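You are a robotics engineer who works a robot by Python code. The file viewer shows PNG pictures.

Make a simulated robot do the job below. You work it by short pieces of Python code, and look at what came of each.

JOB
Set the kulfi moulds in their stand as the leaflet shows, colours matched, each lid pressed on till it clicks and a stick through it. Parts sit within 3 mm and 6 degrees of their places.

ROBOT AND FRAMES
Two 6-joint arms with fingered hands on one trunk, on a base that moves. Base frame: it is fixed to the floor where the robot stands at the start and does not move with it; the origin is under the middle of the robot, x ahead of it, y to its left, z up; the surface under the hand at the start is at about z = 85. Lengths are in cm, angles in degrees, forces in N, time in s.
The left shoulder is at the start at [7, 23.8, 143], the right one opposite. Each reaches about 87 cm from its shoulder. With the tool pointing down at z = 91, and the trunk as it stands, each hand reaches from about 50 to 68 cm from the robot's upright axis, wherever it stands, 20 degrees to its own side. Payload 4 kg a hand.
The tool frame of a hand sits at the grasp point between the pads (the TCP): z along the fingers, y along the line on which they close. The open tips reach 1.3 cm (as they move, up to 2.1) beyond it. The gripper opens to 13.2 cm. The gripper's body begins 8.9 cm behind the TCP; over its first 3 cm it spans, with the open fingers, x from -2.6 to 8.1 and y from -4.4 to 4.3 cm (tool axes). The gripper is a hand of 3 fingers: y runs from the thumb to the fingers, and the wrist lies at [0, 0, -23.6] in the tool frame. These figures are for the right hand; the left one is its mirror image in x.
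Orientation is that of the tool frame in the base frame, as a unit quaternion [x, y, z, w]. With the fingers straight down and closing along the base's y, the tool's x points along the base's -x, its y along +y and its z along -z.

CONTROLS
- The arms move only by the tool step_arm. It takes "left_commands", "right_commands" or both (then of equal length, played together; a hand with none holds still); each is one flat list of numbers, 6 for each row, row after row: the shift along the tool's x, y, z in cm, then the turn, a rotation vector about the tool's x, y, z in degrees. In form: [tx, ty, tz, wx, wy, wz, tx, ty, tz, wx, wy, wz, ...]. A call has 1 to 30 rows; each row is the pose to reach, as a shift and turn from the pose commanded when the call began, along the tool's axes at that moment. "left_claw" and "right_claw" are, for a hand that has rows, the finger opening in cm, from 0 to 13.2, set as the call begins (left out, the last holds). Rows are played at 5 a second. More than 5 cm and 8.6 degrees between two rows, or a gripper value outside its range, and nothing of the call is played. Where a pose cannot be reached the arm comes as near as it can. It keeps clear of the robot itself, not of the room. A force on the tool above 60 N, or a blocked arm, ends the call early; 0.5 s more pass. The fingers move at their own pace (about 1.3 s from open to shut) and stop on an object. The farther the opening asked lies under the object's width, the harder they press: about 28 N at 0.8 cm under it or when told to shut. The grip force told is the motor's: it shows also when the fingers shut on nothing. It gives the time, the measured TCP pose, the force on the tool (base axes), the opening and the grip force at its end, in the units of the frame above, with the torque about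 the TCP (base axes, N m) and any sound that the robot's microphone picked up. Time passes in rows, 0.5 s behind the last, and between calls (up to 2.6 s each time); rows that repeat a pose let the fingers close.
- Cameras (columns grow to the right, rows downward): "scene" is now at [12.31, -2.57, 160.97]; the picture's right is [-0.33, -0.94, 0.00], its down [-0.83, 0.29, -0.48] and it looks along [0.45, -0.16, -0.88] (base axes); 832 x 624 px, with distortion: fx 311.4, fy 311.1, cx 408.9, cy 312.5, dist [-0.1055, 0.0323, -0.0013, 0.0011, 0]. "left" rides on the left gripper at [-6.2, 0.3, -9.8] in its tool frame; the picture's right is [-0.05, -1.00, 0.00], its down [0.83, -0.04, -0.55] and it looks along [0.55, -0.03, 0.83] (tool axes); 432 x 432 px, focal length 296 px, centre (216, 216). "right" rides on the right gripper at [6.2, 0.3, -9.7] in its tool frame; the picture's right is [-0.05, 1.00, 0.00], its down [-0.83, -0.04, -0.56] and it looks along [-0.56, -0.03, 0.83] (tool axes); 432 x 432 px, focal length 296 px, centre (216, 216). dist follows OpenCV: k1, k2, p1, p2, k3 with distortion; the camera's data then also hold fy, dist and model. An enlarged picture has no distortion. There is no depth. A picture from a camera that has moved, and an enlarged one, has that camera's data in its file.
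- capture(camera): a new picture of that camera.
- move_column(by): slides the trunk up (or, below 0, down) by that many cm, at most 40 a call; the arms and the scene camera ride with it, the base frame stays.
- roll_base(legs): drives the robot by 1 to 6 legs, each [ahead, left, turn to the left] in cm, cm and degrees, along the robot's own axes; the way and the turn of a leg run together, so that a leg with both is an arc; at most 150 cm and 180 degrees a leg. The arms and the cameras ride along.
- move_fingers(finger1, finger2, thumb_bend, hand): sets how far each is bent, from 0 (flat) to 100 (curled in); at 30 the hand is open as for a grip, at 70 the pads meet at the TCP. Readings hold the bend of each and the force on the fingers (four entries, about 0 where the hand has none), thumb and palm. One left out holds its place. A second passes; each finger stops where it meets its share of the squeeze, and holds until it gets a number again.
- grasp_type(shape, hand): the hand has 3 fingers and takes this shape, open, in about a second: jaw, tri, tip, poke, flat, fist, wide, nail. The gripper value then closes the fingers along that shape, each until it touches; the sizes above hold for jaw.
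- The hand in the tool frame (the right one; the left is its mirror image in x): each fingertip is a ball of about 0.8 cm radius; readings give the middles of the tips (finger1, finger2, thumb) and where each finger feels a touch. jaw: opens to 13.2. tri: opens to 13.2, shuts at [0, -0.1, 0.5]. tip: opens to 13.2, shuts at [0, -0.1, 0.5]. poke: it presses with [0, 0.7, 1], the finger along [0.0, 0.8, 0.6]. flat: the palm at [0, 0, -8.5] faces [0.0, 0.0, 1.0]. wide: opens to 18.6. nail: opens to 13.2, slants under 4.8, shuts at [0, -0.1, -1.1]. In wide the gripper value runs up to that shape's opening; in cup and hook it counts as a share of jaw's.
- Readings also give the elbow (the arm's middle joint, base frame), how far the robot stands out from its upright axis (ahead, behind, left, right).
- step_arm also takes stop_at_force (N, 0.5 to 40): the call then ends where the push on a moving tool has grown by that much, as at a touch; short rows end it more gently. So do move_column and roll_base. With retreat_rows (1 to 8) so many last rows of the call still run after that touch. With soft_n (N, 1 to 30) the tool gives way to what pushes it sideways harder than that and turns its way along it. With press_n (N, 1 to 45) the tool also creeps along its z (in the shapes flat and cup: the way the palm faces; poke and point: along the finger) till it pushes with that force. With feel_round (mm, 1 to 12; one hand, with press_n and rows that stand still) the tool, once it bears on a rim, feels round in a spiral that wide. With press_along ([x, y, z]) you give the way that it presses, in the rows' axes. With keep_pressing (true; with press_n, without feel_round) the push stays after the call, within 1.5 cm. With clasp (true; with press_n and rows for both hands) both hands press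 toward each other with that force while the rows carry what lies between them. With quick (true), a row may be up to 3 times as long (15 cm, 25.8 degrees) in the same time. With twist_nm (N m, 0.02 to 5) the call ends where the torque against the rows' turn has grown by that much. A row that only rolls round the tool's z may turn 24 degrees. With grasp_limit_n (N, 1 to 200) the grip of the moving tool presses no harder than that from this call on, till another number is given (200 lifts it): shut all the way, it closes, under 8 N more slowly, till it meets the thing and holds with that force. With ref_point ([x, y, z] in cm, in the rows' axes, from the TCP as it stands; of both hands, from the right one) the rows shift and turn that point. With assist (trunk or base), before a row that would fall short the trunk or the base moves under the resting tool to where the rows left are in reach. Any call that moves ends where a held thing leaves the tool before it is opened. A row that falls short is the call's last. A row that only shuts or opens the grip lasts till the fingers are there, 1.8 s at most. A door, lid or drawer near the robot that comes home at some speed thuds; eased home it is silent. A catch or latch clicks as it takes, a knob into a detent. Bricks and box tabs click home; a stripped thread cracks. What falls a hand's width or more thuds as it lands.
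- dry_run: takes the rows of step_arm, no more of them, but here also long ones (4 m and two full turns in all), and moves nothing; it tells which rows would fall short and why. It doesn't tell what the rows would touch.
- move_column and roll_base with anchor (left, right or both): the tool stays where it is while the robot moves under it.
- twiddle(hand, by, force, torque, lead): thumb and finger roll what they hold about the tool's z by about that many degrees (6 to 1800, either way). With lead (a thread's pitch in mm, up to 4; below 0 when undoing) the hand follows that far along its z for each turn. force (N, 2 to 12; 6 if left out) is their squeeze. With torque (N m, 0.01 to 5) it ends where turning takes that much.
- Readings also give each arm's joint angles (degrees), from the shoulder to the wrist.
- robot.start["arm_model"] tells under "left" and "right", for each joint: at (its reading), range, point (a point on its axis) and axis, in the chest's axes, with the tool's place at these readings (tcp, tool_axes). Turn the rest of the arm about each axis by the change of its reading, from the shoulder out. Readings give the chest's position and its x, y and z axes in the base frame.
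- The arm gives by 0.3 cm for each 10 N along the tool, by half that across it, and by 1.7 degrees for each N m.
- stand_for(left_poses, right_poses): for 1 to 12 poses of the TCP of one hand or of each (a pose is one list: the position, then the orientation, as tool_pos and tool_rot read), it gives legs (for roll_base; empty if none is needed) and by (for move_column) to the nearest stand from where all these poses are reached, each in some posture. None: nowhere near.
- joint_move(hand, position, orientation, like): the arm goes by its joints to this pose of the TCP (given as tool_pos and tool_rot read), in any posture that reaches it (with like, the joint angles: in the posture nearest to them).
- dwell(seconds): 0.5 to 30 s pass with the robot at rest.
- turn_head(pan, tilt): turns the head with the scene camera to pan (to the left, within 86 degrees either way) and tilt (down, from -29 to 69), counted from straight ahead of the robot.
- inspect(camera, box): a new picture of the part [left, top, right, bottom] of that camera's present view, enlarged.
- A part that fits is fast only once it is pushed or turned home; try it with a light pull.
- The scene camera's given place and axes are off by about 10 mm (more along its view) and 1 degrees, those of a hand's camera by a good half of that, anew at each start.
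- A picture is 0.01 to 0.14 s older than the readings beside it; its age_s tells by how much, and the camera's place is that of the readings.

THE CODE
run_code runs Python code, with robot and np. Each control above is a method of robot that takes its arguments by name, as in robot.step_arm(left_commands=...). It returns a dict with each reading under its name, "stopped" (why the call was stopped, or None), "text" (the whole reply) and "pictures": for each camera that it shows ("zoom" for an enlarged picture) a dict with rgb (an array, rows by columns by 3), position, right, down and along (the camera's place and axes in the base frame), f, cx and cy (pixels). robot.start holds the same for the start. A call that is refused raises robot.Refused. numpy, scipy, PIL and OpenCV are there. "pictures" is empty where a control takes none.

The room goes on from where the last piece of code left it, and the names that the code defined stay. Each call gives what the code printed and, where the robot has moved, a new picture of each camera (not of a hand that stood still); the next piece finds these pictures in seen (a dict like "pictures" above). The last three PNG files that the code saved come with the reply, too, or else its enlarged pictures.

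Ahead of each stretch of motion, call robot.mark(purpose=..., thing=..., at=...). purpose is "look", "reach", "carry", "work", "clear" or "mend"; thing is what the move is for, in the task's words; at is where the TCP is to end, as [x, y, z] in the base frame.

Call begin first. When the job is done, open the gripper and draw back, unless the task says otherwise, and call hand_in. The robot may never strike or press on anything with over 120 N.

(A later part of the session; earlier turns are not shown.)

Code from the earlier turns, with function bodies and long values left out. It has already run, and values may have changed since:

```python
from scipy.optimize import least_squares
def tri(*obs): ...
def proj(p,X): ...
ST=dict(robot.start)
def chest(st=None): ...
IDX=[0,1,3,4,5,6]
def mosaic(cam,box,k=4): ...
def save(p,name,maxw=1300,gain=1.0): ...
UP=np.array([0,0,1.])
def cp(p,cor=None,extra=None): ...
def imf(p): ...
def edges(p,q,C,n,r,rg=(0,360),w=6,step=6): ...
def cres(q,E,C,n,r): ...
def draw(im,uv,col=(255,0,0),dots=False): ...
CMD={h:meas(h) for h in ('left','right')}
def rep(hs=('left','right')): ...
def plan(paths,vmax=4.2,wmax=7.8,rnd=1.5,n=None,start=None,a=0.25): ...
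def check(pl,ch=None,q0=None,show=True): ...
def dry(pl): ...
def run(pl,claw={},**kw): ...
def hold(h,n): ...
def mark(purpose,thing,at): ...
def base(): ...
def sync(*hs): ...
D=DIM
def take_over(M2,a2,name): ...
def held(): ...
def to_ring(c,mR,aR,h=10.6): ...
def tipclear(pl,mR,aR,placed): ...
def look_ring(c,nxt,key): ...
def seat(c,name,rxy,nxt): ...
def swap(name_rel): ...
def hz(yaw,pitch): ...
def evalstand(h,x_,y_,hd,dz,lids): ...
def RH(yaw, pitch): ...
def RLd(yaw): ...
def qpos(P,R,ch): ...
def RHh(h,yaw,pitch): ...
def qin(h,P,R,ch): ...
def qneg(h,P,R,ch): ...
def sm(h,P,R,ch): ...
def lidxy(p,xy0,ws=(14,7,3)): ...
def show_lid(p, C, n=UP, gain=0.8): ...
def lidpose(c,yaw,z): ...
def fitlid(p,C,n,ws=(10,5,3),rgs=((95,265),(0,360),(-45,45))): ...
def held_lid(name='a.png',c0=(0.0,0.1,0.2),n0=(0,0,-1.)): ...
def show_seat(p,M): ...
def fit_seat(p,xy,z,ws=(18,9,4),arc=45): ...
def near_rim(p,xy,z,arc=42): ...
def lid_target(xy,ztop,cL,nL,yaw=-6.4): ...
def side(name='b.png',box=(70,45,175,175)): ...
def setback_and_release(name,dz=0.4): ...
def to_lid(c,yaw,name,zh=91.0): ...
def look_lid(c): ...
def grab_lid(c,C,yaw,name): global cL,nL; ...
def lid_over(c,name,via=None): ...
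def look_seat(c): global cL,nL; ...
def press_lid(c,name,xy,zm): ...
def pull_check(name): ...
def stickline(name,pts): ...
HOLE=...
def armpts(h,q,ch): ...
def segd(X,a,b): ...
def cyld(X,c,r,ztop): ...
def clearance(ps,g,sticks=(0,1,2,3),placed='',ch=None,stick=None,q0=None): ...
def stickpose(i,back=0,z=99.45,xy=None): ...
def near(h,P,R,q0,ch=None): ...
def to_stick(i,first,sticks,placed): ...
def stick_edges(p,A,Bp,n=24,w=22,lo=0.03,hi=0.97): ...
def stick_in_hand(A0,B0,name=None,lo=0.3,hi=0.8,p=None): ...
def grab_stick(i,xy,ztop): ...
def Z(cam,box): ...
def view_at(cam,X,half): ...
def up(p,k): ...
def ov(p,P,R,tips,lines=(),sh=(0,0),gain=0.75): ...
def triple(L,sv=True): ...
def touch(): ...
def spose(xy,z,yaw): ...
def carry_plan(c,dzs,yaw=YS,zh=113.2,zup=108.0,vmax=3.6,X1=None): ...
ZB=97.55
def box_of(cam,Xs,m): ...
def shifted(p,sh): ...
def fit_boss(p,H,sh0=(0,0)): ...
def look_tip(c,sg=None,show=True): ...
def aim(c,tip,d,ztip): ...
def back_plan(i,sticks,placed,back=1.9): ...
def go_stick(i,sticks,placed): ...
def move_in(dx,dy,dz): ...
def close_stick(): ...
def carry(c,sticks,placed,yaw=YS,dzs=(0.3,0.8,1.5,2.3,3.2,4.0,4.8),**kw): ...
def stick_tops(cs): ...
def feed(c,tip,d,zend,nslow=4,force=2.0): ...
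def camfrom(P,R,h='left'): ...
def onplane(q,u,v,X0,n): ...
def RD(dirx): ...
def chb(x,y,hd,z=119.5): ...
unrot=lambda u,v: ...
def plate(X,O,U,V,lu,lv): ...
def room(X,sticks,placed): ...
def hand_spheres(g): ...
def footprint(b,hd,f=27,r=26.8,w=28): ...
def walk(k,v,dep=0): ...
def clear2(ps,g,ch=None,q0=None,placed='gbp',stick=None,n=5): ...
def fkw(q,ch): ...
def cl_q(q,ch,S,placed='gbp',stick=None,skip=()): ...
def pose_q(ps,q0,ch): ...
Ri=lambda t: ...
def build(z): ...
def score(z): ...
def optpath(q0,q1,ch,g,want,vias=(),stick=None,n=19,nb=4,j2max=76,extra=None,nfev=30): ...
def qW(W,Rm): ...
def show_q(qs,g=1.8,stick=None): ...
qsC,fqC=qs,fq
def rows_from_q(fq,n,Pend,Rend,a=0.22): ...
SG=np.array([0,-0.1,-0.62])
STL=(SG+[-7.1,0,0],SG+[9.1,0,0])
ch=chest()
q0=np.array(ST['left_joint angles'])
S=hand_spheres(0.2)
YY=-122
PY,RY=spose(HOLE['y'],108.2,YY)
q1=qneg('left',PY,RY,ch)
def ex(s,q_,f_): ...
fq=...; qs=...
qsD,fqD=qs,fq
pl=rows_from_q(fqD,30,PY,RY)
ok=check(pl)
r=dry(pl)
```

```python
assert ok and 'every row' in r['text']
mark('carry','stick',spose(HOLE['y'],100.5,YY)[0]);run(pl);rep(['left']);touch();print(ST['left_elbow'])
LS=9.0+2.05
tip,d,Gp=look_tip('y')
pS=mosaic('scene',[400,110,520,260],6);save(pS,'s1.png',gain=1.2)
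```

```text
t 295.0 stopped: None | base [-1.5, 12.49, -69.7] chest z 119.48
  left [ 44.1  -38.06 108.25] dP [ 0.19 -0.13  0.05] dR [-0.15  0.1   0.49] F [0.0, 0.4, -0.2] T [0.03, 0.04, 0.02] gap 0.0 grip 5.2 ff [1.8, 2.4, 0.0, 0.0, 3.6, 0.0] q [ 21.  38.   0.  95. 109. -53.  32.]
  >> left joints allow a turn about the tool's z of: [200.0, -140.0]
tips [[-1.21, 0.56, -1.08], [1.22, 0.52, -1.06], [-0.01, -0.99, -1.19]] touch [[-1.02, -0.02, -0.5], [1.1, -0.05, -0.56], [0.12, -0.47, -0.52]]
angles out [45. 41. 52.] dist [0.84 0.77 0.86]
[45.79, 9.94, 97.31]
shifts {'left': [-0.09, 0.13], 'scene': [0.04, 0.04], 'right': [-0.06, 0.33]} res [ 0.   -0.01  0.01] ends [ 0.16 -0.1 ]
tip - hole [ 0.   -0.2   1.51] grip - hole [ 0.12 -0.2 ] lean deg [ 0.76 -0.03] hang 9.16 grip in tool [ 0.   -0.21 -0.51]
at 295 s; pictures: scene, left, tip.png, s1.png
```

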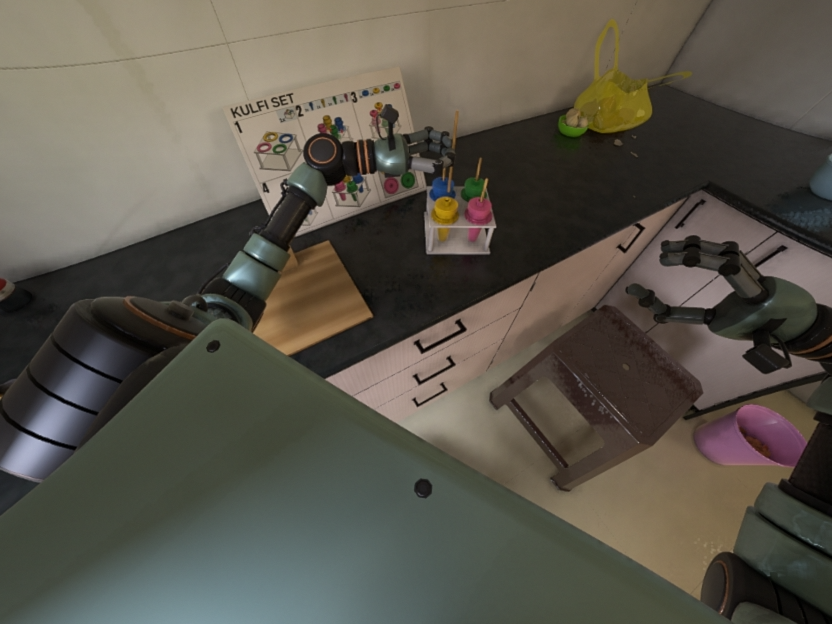

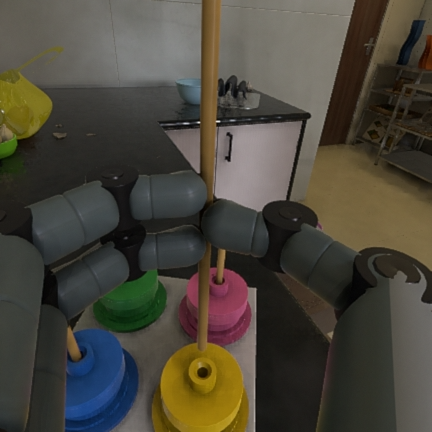

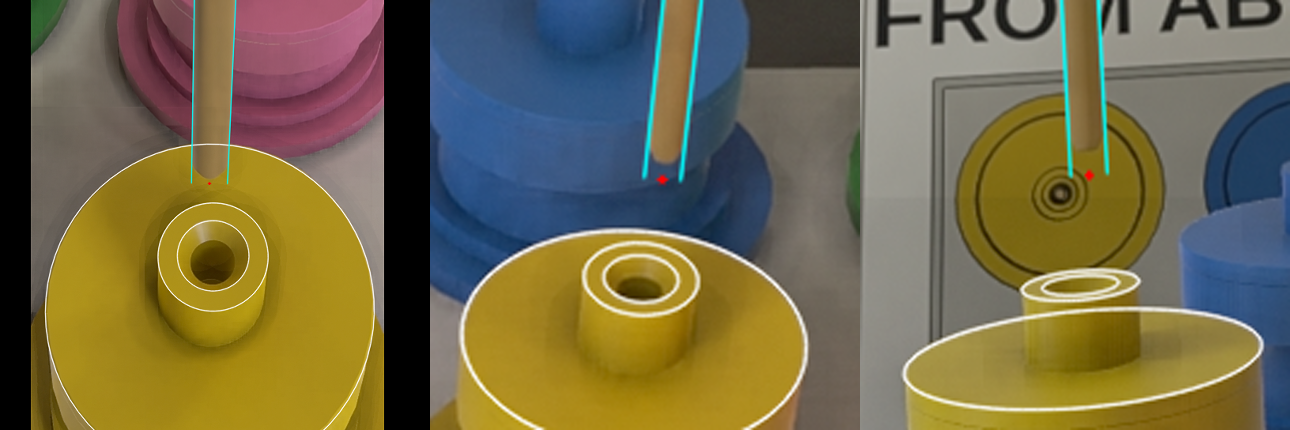

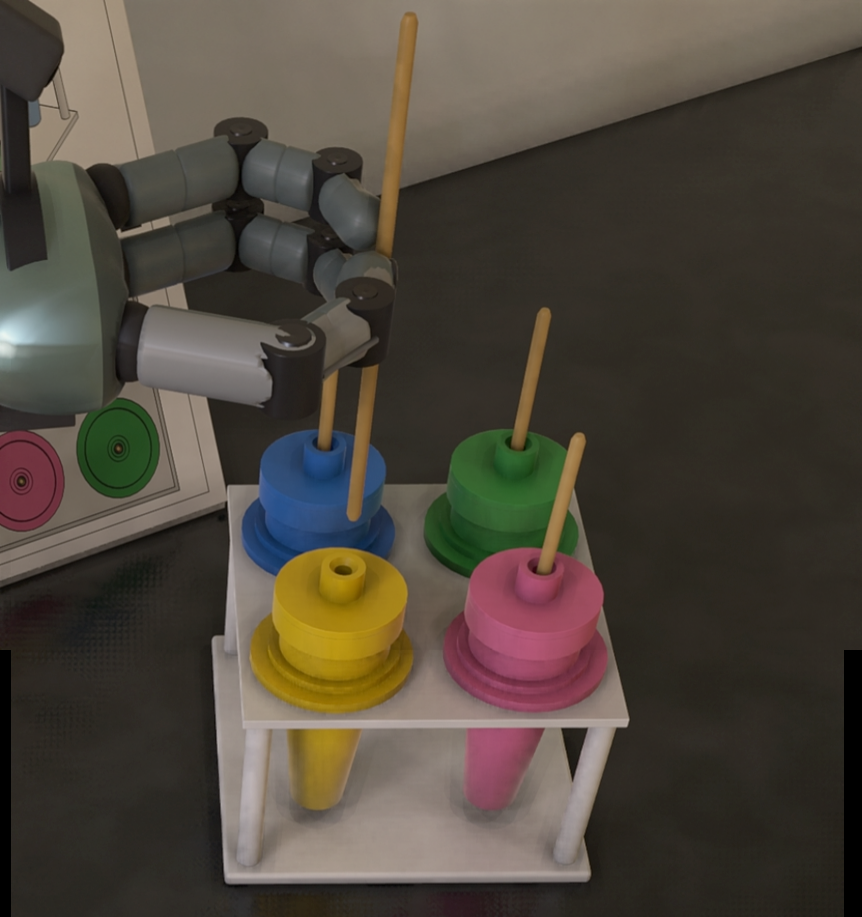

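```python
tip=tip-d*0.35
print(clear2([spose(HOLE['y'],z,YY) for z in (104,100.2)],1.8))
feed('y',tip,d,100.2,nslow=2,force=2.5);print(ST['left_elbow'])
pL=mosaic('left',[110,100,310,400],4);save(pL,'l1.png',gain=1.2)
pS=mosaic('scene',[400,130,520,260],6);save(pS,'s1.png',gain=1.2)
```

```text
{'lidy': (0.8, 1), 'lidb': (1.6, 1), 'counter': (2.3, 1), 'stb': (2.5, 0), 'stand': (4.0, 1)}
19 [0.48, 0.49, 0.48, 0.46, 0.46, 0.46, 0.46, 0.46, 0.46, 0.46, 0.46, 0.46, 0.46, 0.46, 0.46, 0.46, 0.15, 0.15]
left 19 rows; margin 43.8 min [ 16.  34.   0.  88. 109. -55.  18.] max [ 21.  38.   0.  95. 112. -53.  31.] step 0.8
t 299.2 stopped: None | base [-1.5, 12.49, -69.7] chest z 119.48
  left [ 43.76 -37.95 100.19] dP [-0.31 -0.06 -0.01] dR [ 0.1   0.09 -0.12] F [1.1, -0.5, -0.5] T [0.02, 0.01, 0.01] gap 0.0 grip 5.2 ff [1.8, 2.4, 0.0, 0.0, 3.6, 0.0] q [ 16.  34.   0.  89. 112. -54.  18.]
  >> left joints allow a turn about the tool's z of: [190.0, -150.0]
tips [[-1.21, 0.56, -1.08], [1.22, 0.52, -1.06], [-0.01, -0.99, -1.19]] touch [[-1.09, -0.02, -0.53], [1.12, 0.05, -0.46], [0.09, -0.4, -0.53]]
angles out [43. 52. 48.] dist [0.81 0.77 0.89]
[43.33, 10.84, 94.54]
at 299 s; pictures: scene, left, l1.png, s1.png
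```

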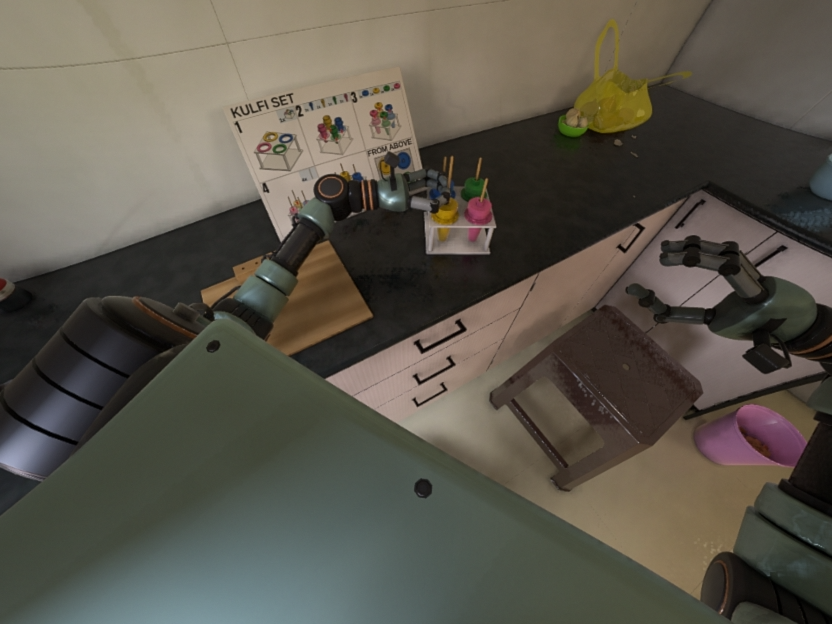

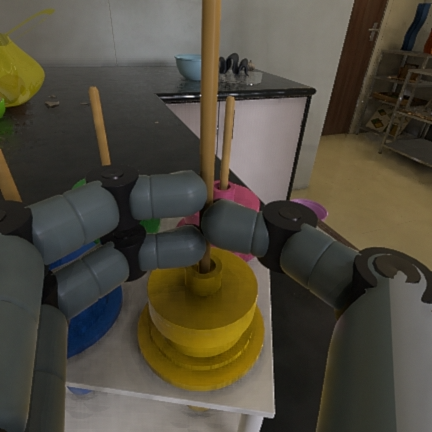

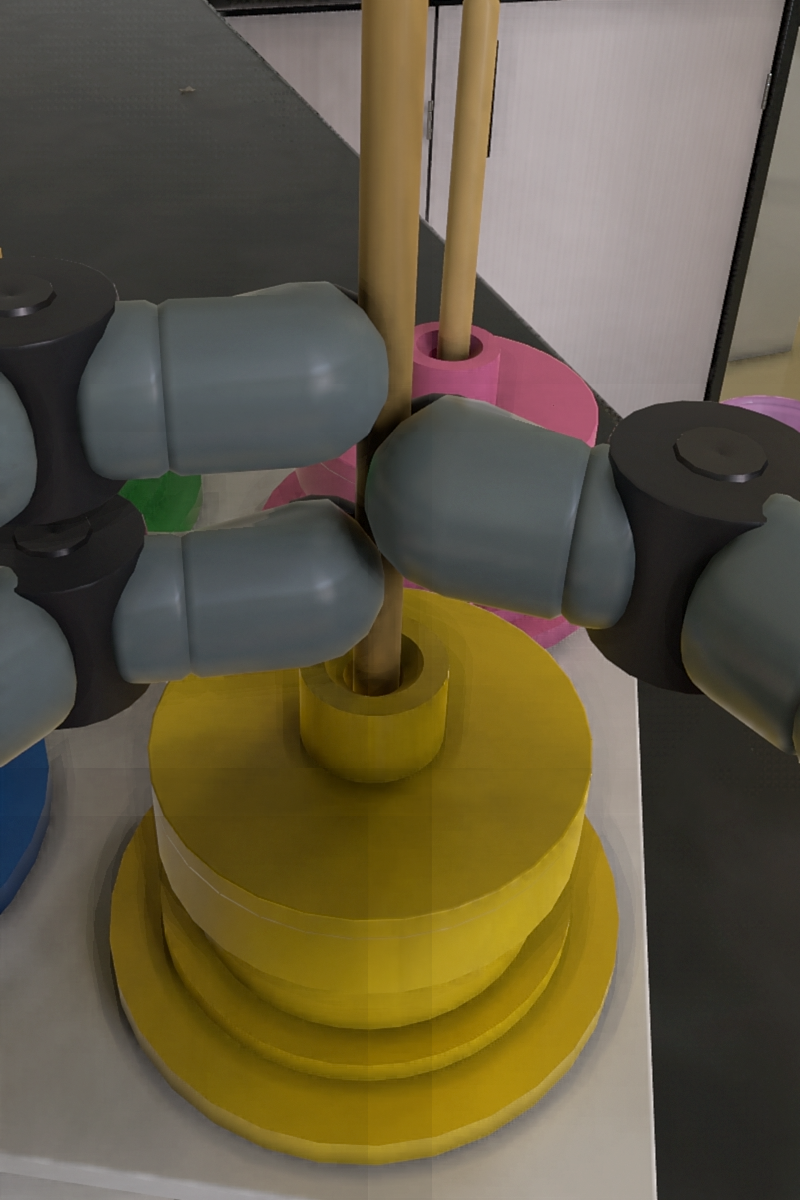

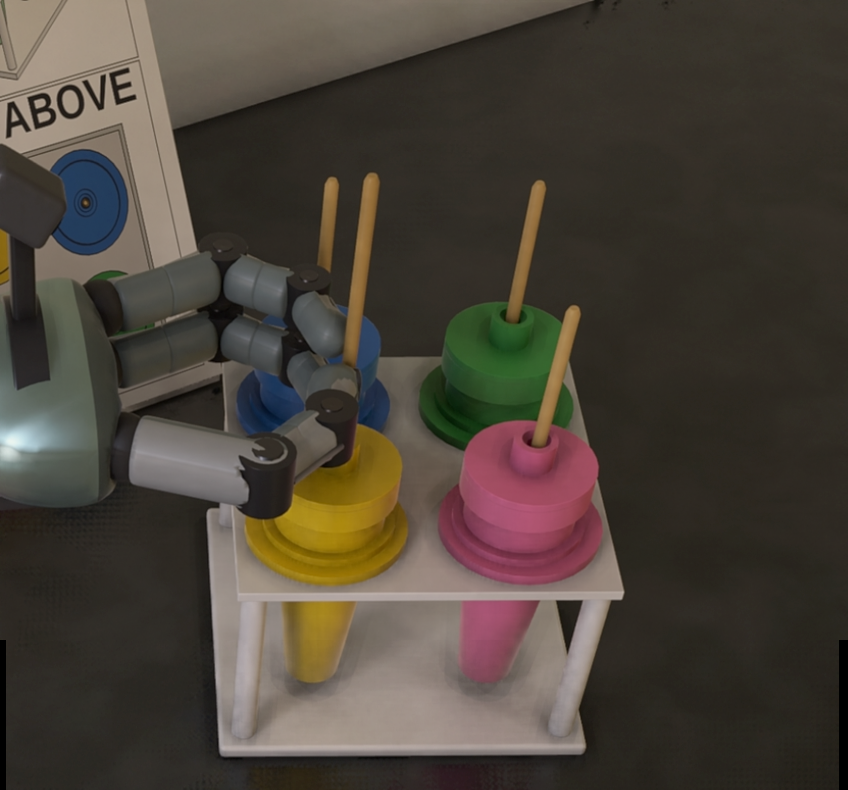

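```python
sync('left');mark('clear','stick',CMD['left'][0]);run(hold('left',2),{'left':1.8});rep(['left'])
pL=mosaic('left',[110,100,310,400],4);save(pL,'l1.png',gain=1.2)
pS=mosaic('scene',[400,130,520,260],6);save(pS,'s1.png',gain=1.2)
pR=mosaic('right',[50,130,220,260],5);save(np.ascontiguousarray(np.rot90(pR['rgb'])),'r1.png',gain=1.2)
```

```text
t 300.6 stopped: None | base [-1.5, 12.49, -69.7] chest z 119.48
  left [ 43.77 -37.95 100.23] dP [-0.39 -0.09  0.17] dR [-0.07 -0.01 -0.06] F [1.1, -0.3, -0.6] T [-0.01, 0.03, -0.02] gap 1.78 grip 0.0 ff [0.0, 0.0, 0.0, 0.1, 0.1, 0.0] q [ 16.  34.   0.  89. 112. -54.  18.]
  >> left joints allow a turn about the tool's z of: [190.0, -150.0]
at 301 s; pictures: scene, left, l1.png, s1.png, r1.png
```

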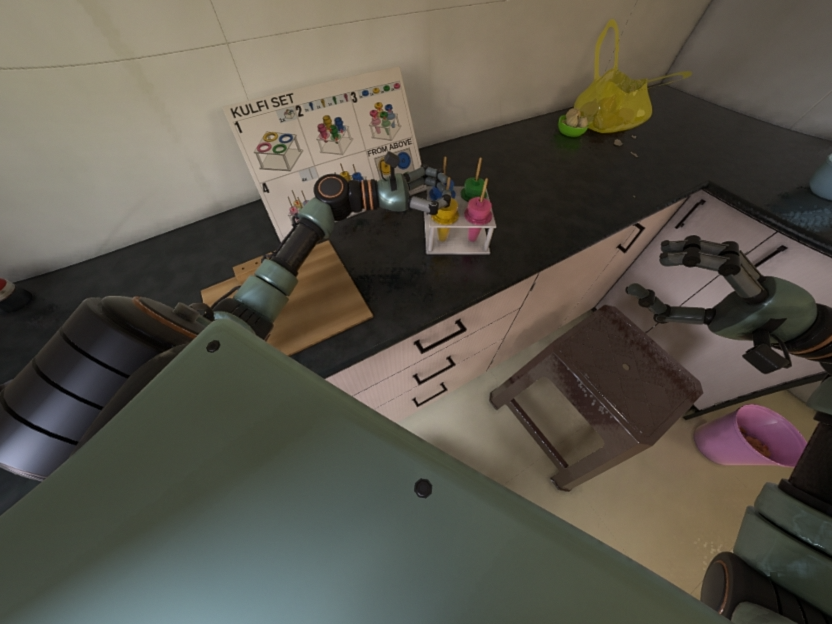

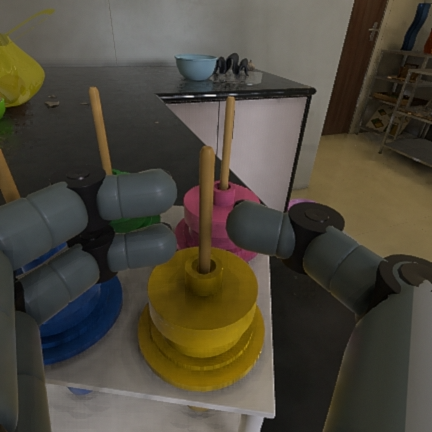

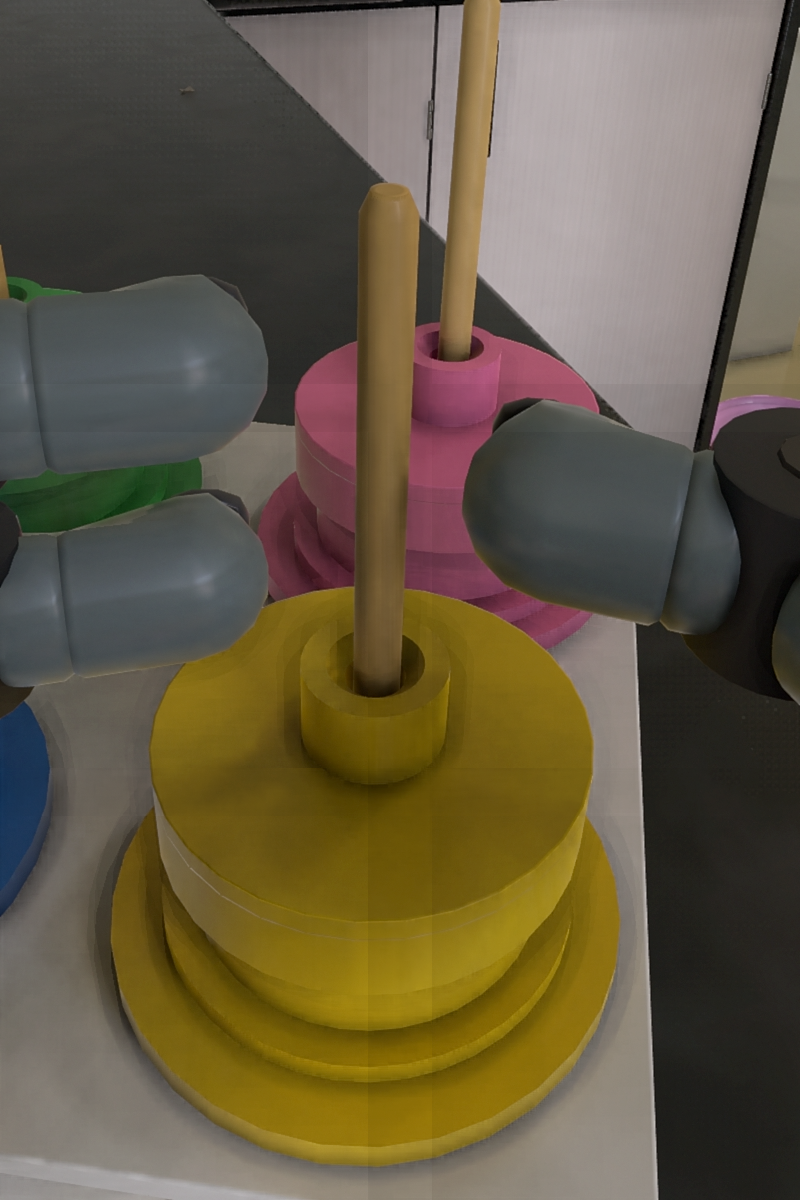

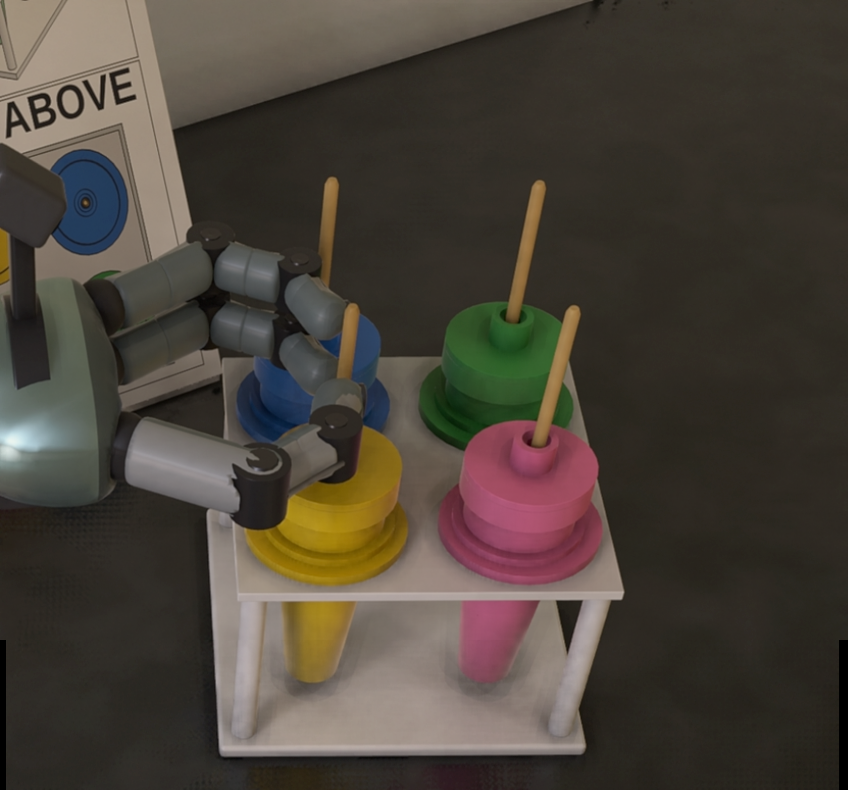

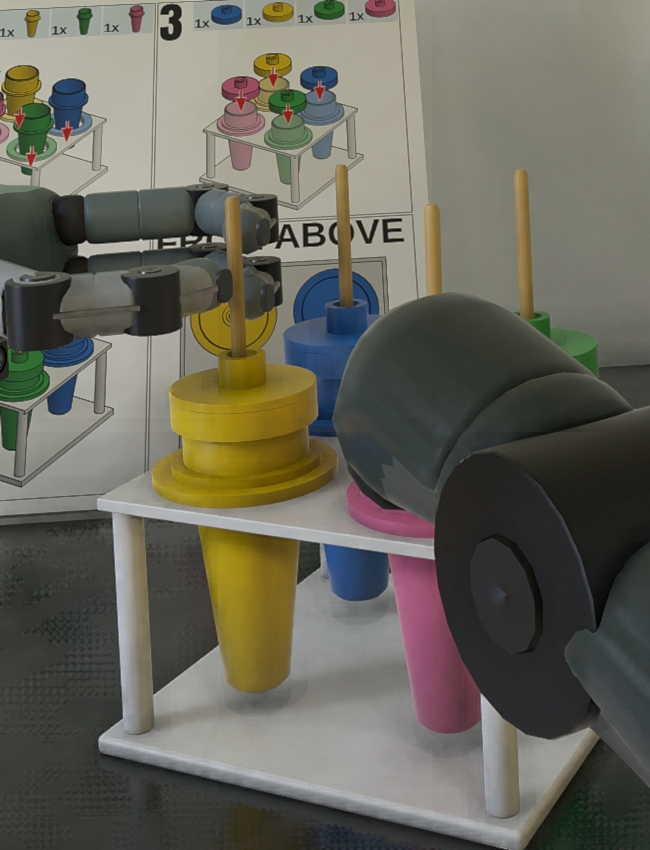

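```python
sync('left');P,R=CMD['left']
wp=[(P+[0,0,1.8]-1.0*R[:,2],R),(P+[0,0,6.3]-4.0*R[:,2],R),(np.array([51.5,-23,109.5]),RH(-108,8))]
pl=plan({'left':wp},vmax=2.6,wmax=5,rnd=1.0,a=0.3);ok=check(pl);r=dry(pl);ps=pl['left'];print(np.round([p for p,_ in ps],1).tolist())
k_=next(i for i,(p,_) in enumerate(ps) if p[2]>106.3)+1
print(k_,clear2(ps[:k_],1.8,placed='gbpy'),clear2(ps[k_-1:],10,placed='gbpy'))
assert ok and 'every row' in r['text']
mark('clear','stick',ps[-1][0]);run({'left':ps[:k_]});run({'left':ps[k_:]},{'left':9});rep(['left'])
pS=mosaic('scene',[405,140,515,265],6);save(pS,'s1.png',gain=1.2)
pR=mosaic('right',[50,130,220,260],5);save(np.ascontiguousarray(np.rot90(pR['rgb'])),'r1.png',gain=1.2)
pL=mosaic('left',box_of('left',[np.r_[HOLE[c],z] for c in 'ypgb' for z in (86,103)],35),4);save(pL,'l1.png',gain=1.2)
```

```text
left unreachable [ 48.81 -28.89 107.92]
left hand would fall short: row 7, 8, 9, 10, 11 (row 7: joint 4 at its end (1 is at the shoulder); short by 0.5 cm and 1.0 degrees; the last pose is in reach with the trunk moved by 20.0 cm; with assist the robot looks for a place from which the rows are in reach)
left fingertips at the last pose, as now bent (base frame): [[53.2, -22.6, 110.9], [53.3, -22.3, 108.5], [49.9, -21.3, 109.7]]
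[[44.4, -37.6, 100.7], [44.7, -37.0, 102.0], [45.3, -36.0, 103.8], [46.0, -34.8, 105.7], [46.9, -33.1, 106.8], [47.9, -31.0, 107.4], [48.8, -28.9, 107.9], [49.8, -26.8, 108.5], [50.6, -24.9, 109.0], [51.2, -23.6, 109.3], [51.5, -23.0, 109.5]]
5 {'sty': (0.6, 0), 'lidy': (1.5, 0), 'lidb': (2.2, 0), 'counter': (2.6, 0), 'stb': (2.7, 0)} {'stb': (6.7, 0), 'holder': (7.2, 1), 'sty': (7.9, 0), 'counter': (8.0, 0), 'block': (8.3, 0)}
Traceback (most recent call last):
  File "code153", line 6, in <module>
    assert ok and 'every row' in r['text']
           ^^^^^^^^^^^^^^^^^^^^^^^^^^^^^^^
AssertionError
at 301 s; pictures: scene
```

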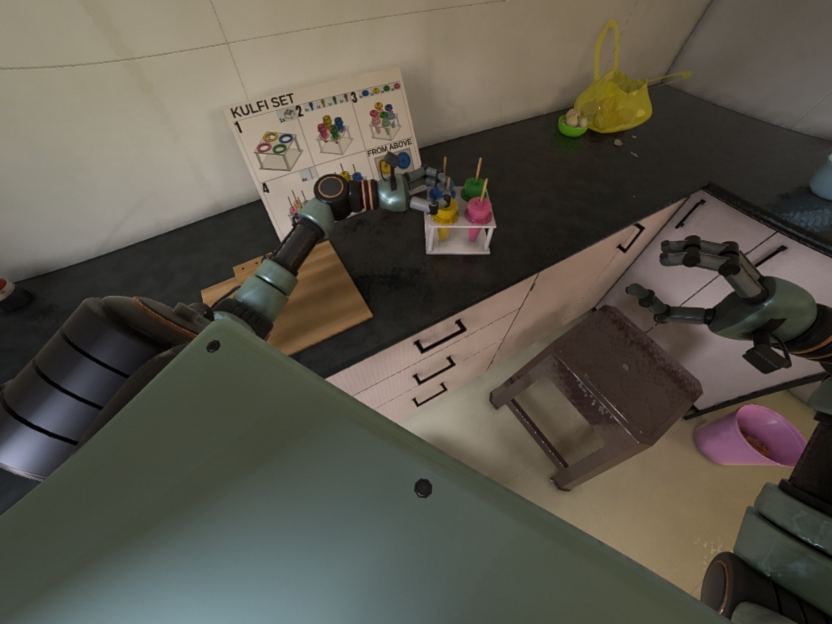

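```python
sync('left');P,R=CMD['left']
wp=[(P+[0,0,1.8]-1.0*R[:,2],R),(P+[0,0,6.5]-3.5*R[:,2],R),(np.array([49,-30,114.0]),RH(-118,25))]
pl=plan({'left':wp},vmax=2.6,wmax=5,rnd=1.0,a=0.3);ok=check(pl);r=dry(pl);ps=pl['left'];print(np.round([p for p,_ in ps],1).tolist())
k_=next(i for i,(p,_) in enumerate(ps) if p[2]>106.3)+1
print(k_,clear2(ps[:k_],1.8,placed='gbpy'),clear2(ps[k_-1:],10,placed='gbpy'))
assert ok and 'every row' in r['text']
mark('clear','stick',ps[-1][0]);run({'left':ps[:k_]});run({'left':ps[k_:]},{'left':9});rep(['left'])
pS=mosaic('scene',[405,140,515,265],6);save(pS,'s1.png',gain=1.2)
pR=mosaic('right',[50,130,220,260],5);save(np.ascontiguousarray(np.rot90(pR['rgb'])),'r1.png',gain=1.2)
pL=mosaic('left',box_of('left',[np.r_[HOLE[c],z] for c in 'ypgb' for z in (86,103)],35),4);save(pL,'l1.png',gain=1.2)
```

```text
left 11 rows; margin 40.3 min [ 15.  35.   0.  89. 105. -65.  19.] max [ 27.  64.   0. 104. 119. -50.  58.] step 6.8
every row is in reach
left fingertips at the last pose, as now bent (base frame): [[50.5, -30.3, 115.6], [51.0, -29.5, 113.4], [47.7, -28.2, 114.6]]
[[44.3, -37.6, 100.7], [44.7, -37.0, 102.0], [45.2, -36.1, 103.9], [45.8, -35.2, 105.9], [46.4, -34.3, 107.5], [46.9, -33.4, 108.9], [47.5, -32.5, 110.2], [48.0, -31.6, 111.6], [48.5, -30.8, 112.8], [48.8, -30.3, 113.6], [49.0, -30.0, 114.0]]
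5 {'sty': (0.6, 0), 'lidy': (1.5, 0), 'lidb': (2.2, 0), 'counter': (2.6, 0), 'stb': (2.7, 0)} {'stb': (5.7, 0), 'counter': (7.4, 0), 'sty': (7.5, 0), 'block': (8.1, 0), 'lidb': (9.3, 0)}
t 303.8 stopped: None | base [-1.5, 12.49, -69.6] chest z 119.48
  left [ 48.86 -29.9  114.11] dP [-0.14  0.1   0.11] dR [-0.33 -0.3   0.29] F [1.2, 0.1, 0.6] T [0.0, 0.0, -0.03] gap 8.91 grip 0.0 ff [0.0, 0.0, 0.0, 0.0, 0.0, 0.1] q [ 26.  65.   0. 104. 105. -64.  59.]
  >> left joints allow a turn about the tool's z of: [230.0, -110.0]
at 304 s; pictures: scene, left, s1.png, r1.png, l1.png
```

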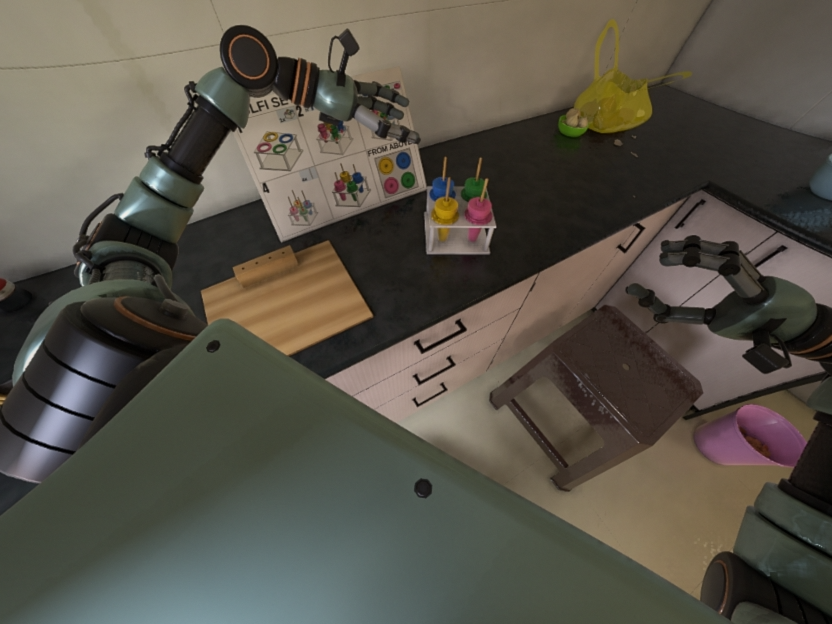

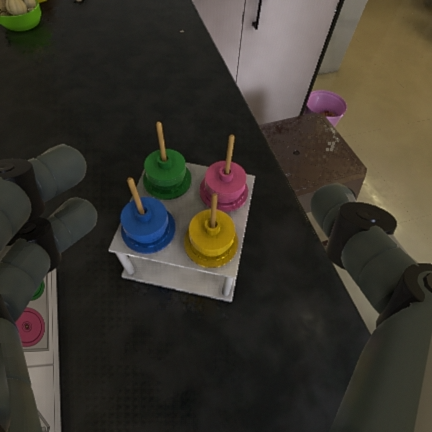

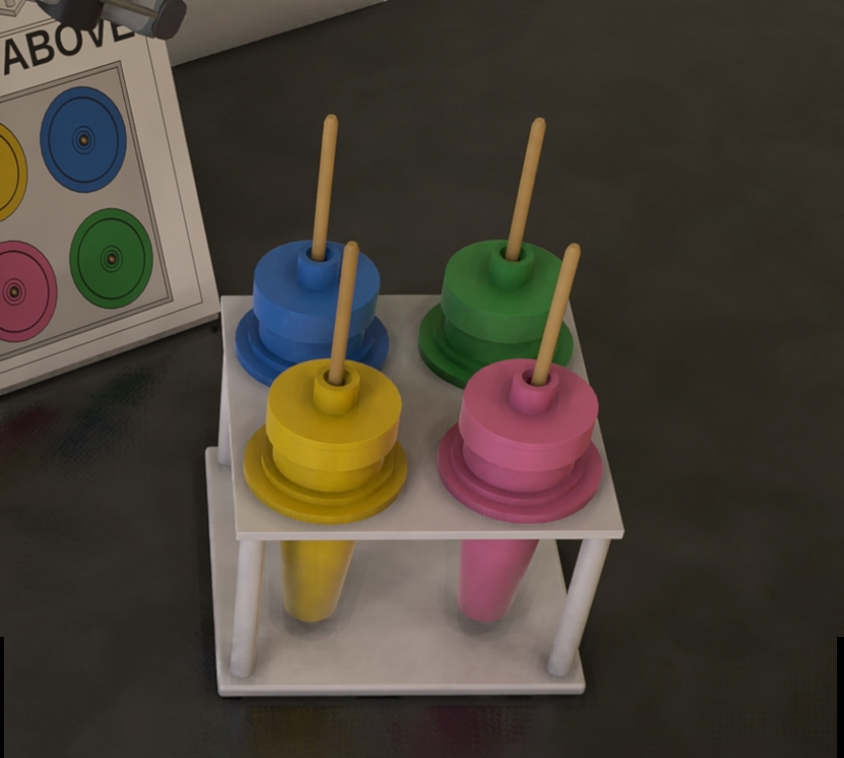

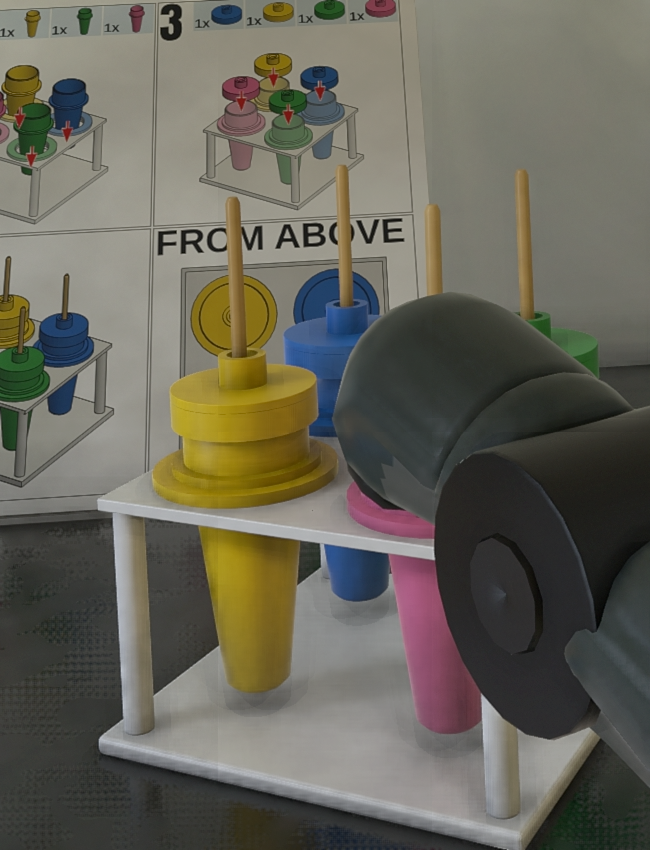

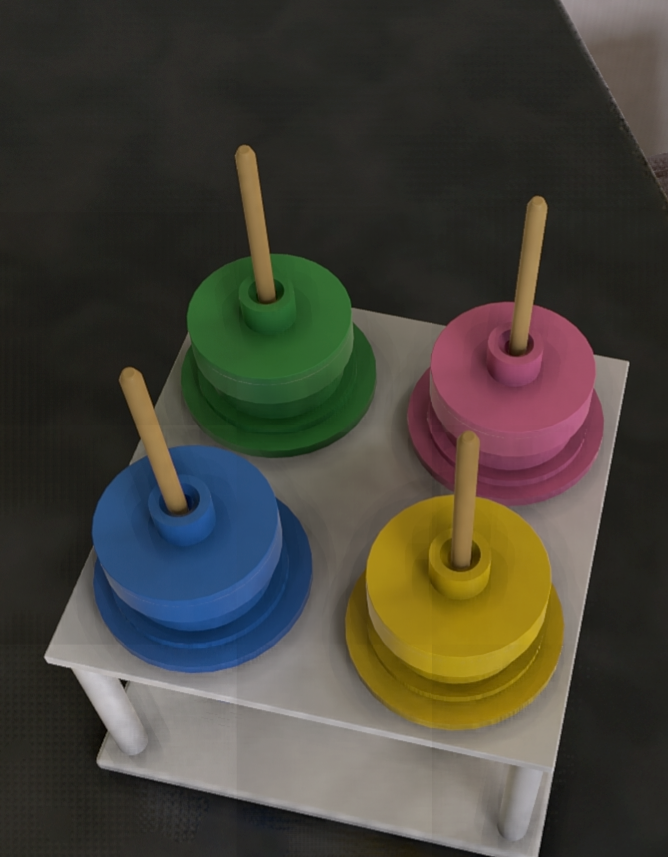

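```python
topS=dict(b=(331,119),g=(540,122),y=(352,246),p=(574,248));topL=dict(g=(244,150),p=(537,202),b=(129,373),y=(468,437))
for c in 'ybgp':
    cams=[]
    for p in (pS,pL):
        imf(p);sh,spec,kk=fit_boss(p,HOLE[c]);cams.append(cp(shifted(p,sh)))
    X,e=tri((cams[0],*topS[c]),(cams[1],*topL[c]));dxy=X[:2]-HOLE[c]
    # ring centre against the lid's axis
    Cs=[]
    for p,q_ in zip((pS,pL),cams):
        C0=np.r_[HOLE[c],D['zr']]
        for w in (6,3):
            E=edges(p,q_,C0,UP,D['ro'],(-80,80),w,4)
            s=least_squares(lambda z:cres(q_,E,np.r_[z,D['zr']],UP,D['ro']),C0[:2],loss='soft_l1');C0=np.r_[s.x,D['zr']]
        Cs.append(np.round(C0[:2]-HOLE[c],2).tolist())
    print(c,'top over boss',round(X[2]-ZB,2),'top offset',np.round(dxy,2),'lean deg',round(float(np.degrees(np.linalg.norm(dxy)/16)),1),e,'ring - lid',Cs)
pF=mosaic('scene',[0,60,700,400],2);save(pF,'s2.png',gain=1.3)
q=cp(mosaic('scene',[260,210,310,260],6));pz=mosaic('scene',[190,200,390,330],4);qz=cp(pz);im=np.ascontiguousarray(pz['rgb'].copy())
draw(im,proj(qz,np.array([[69.63,-7.0,85],[67.29,-21.86,85],[66.67,13.96,85.9],[61.51,-16.2,85.9],[62.17,3.87,89.86],[60.58,-4.95,89.86]])),(255,0,0),dots=True);save(im,'s3.png',gain=1.2)
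```

```text
y top over boss 5.16 top offset [0.01 0.03] lean deg 0.1 [0.01, 0.01] ring - lid [[-0.02, 0.12], [0.02, 0.05]]
b top over boss 5.15 top offset [ 0.22 -0.14] lean deg 0.9 [0.02, 0.02] ring - lid [[-0.05, 0.04], [-0.07, 0.01]]
g top over boss 5.17 top offset [-0.01 -0.04] lean deg 0.2 [0.01, 0.01] ring - lid [[-0.07, 0.09], [0.02, 0.06]]
p top over boss 5.17 top offset [-0.25 -0.11] lean deg 1.0 [0.0, 0.0] ring - lid [[-0.11, -0.04], [-0.01, -0.1]]
at 304 s; pictures: s2.png, s3.png
```

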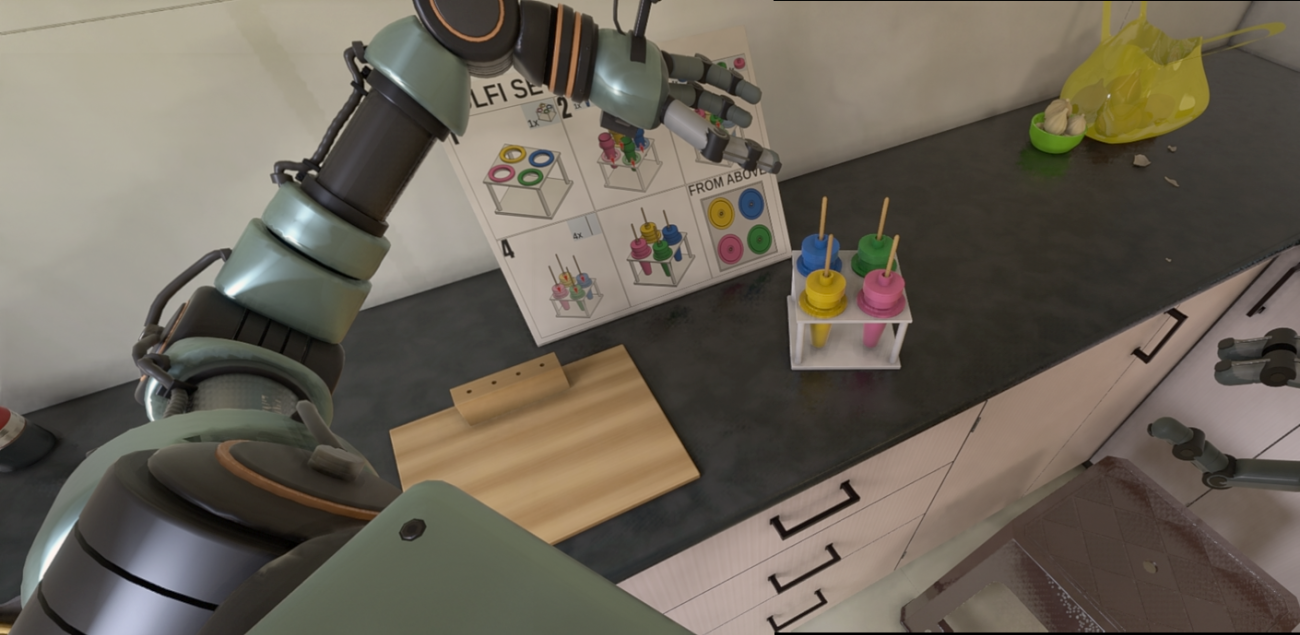

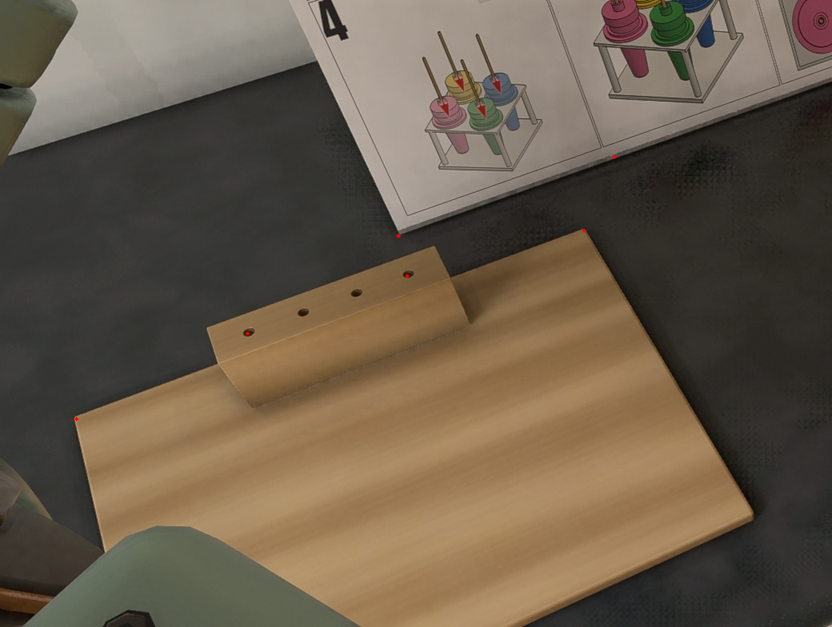

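Request:
hand_in()

```text
Handed in.
```

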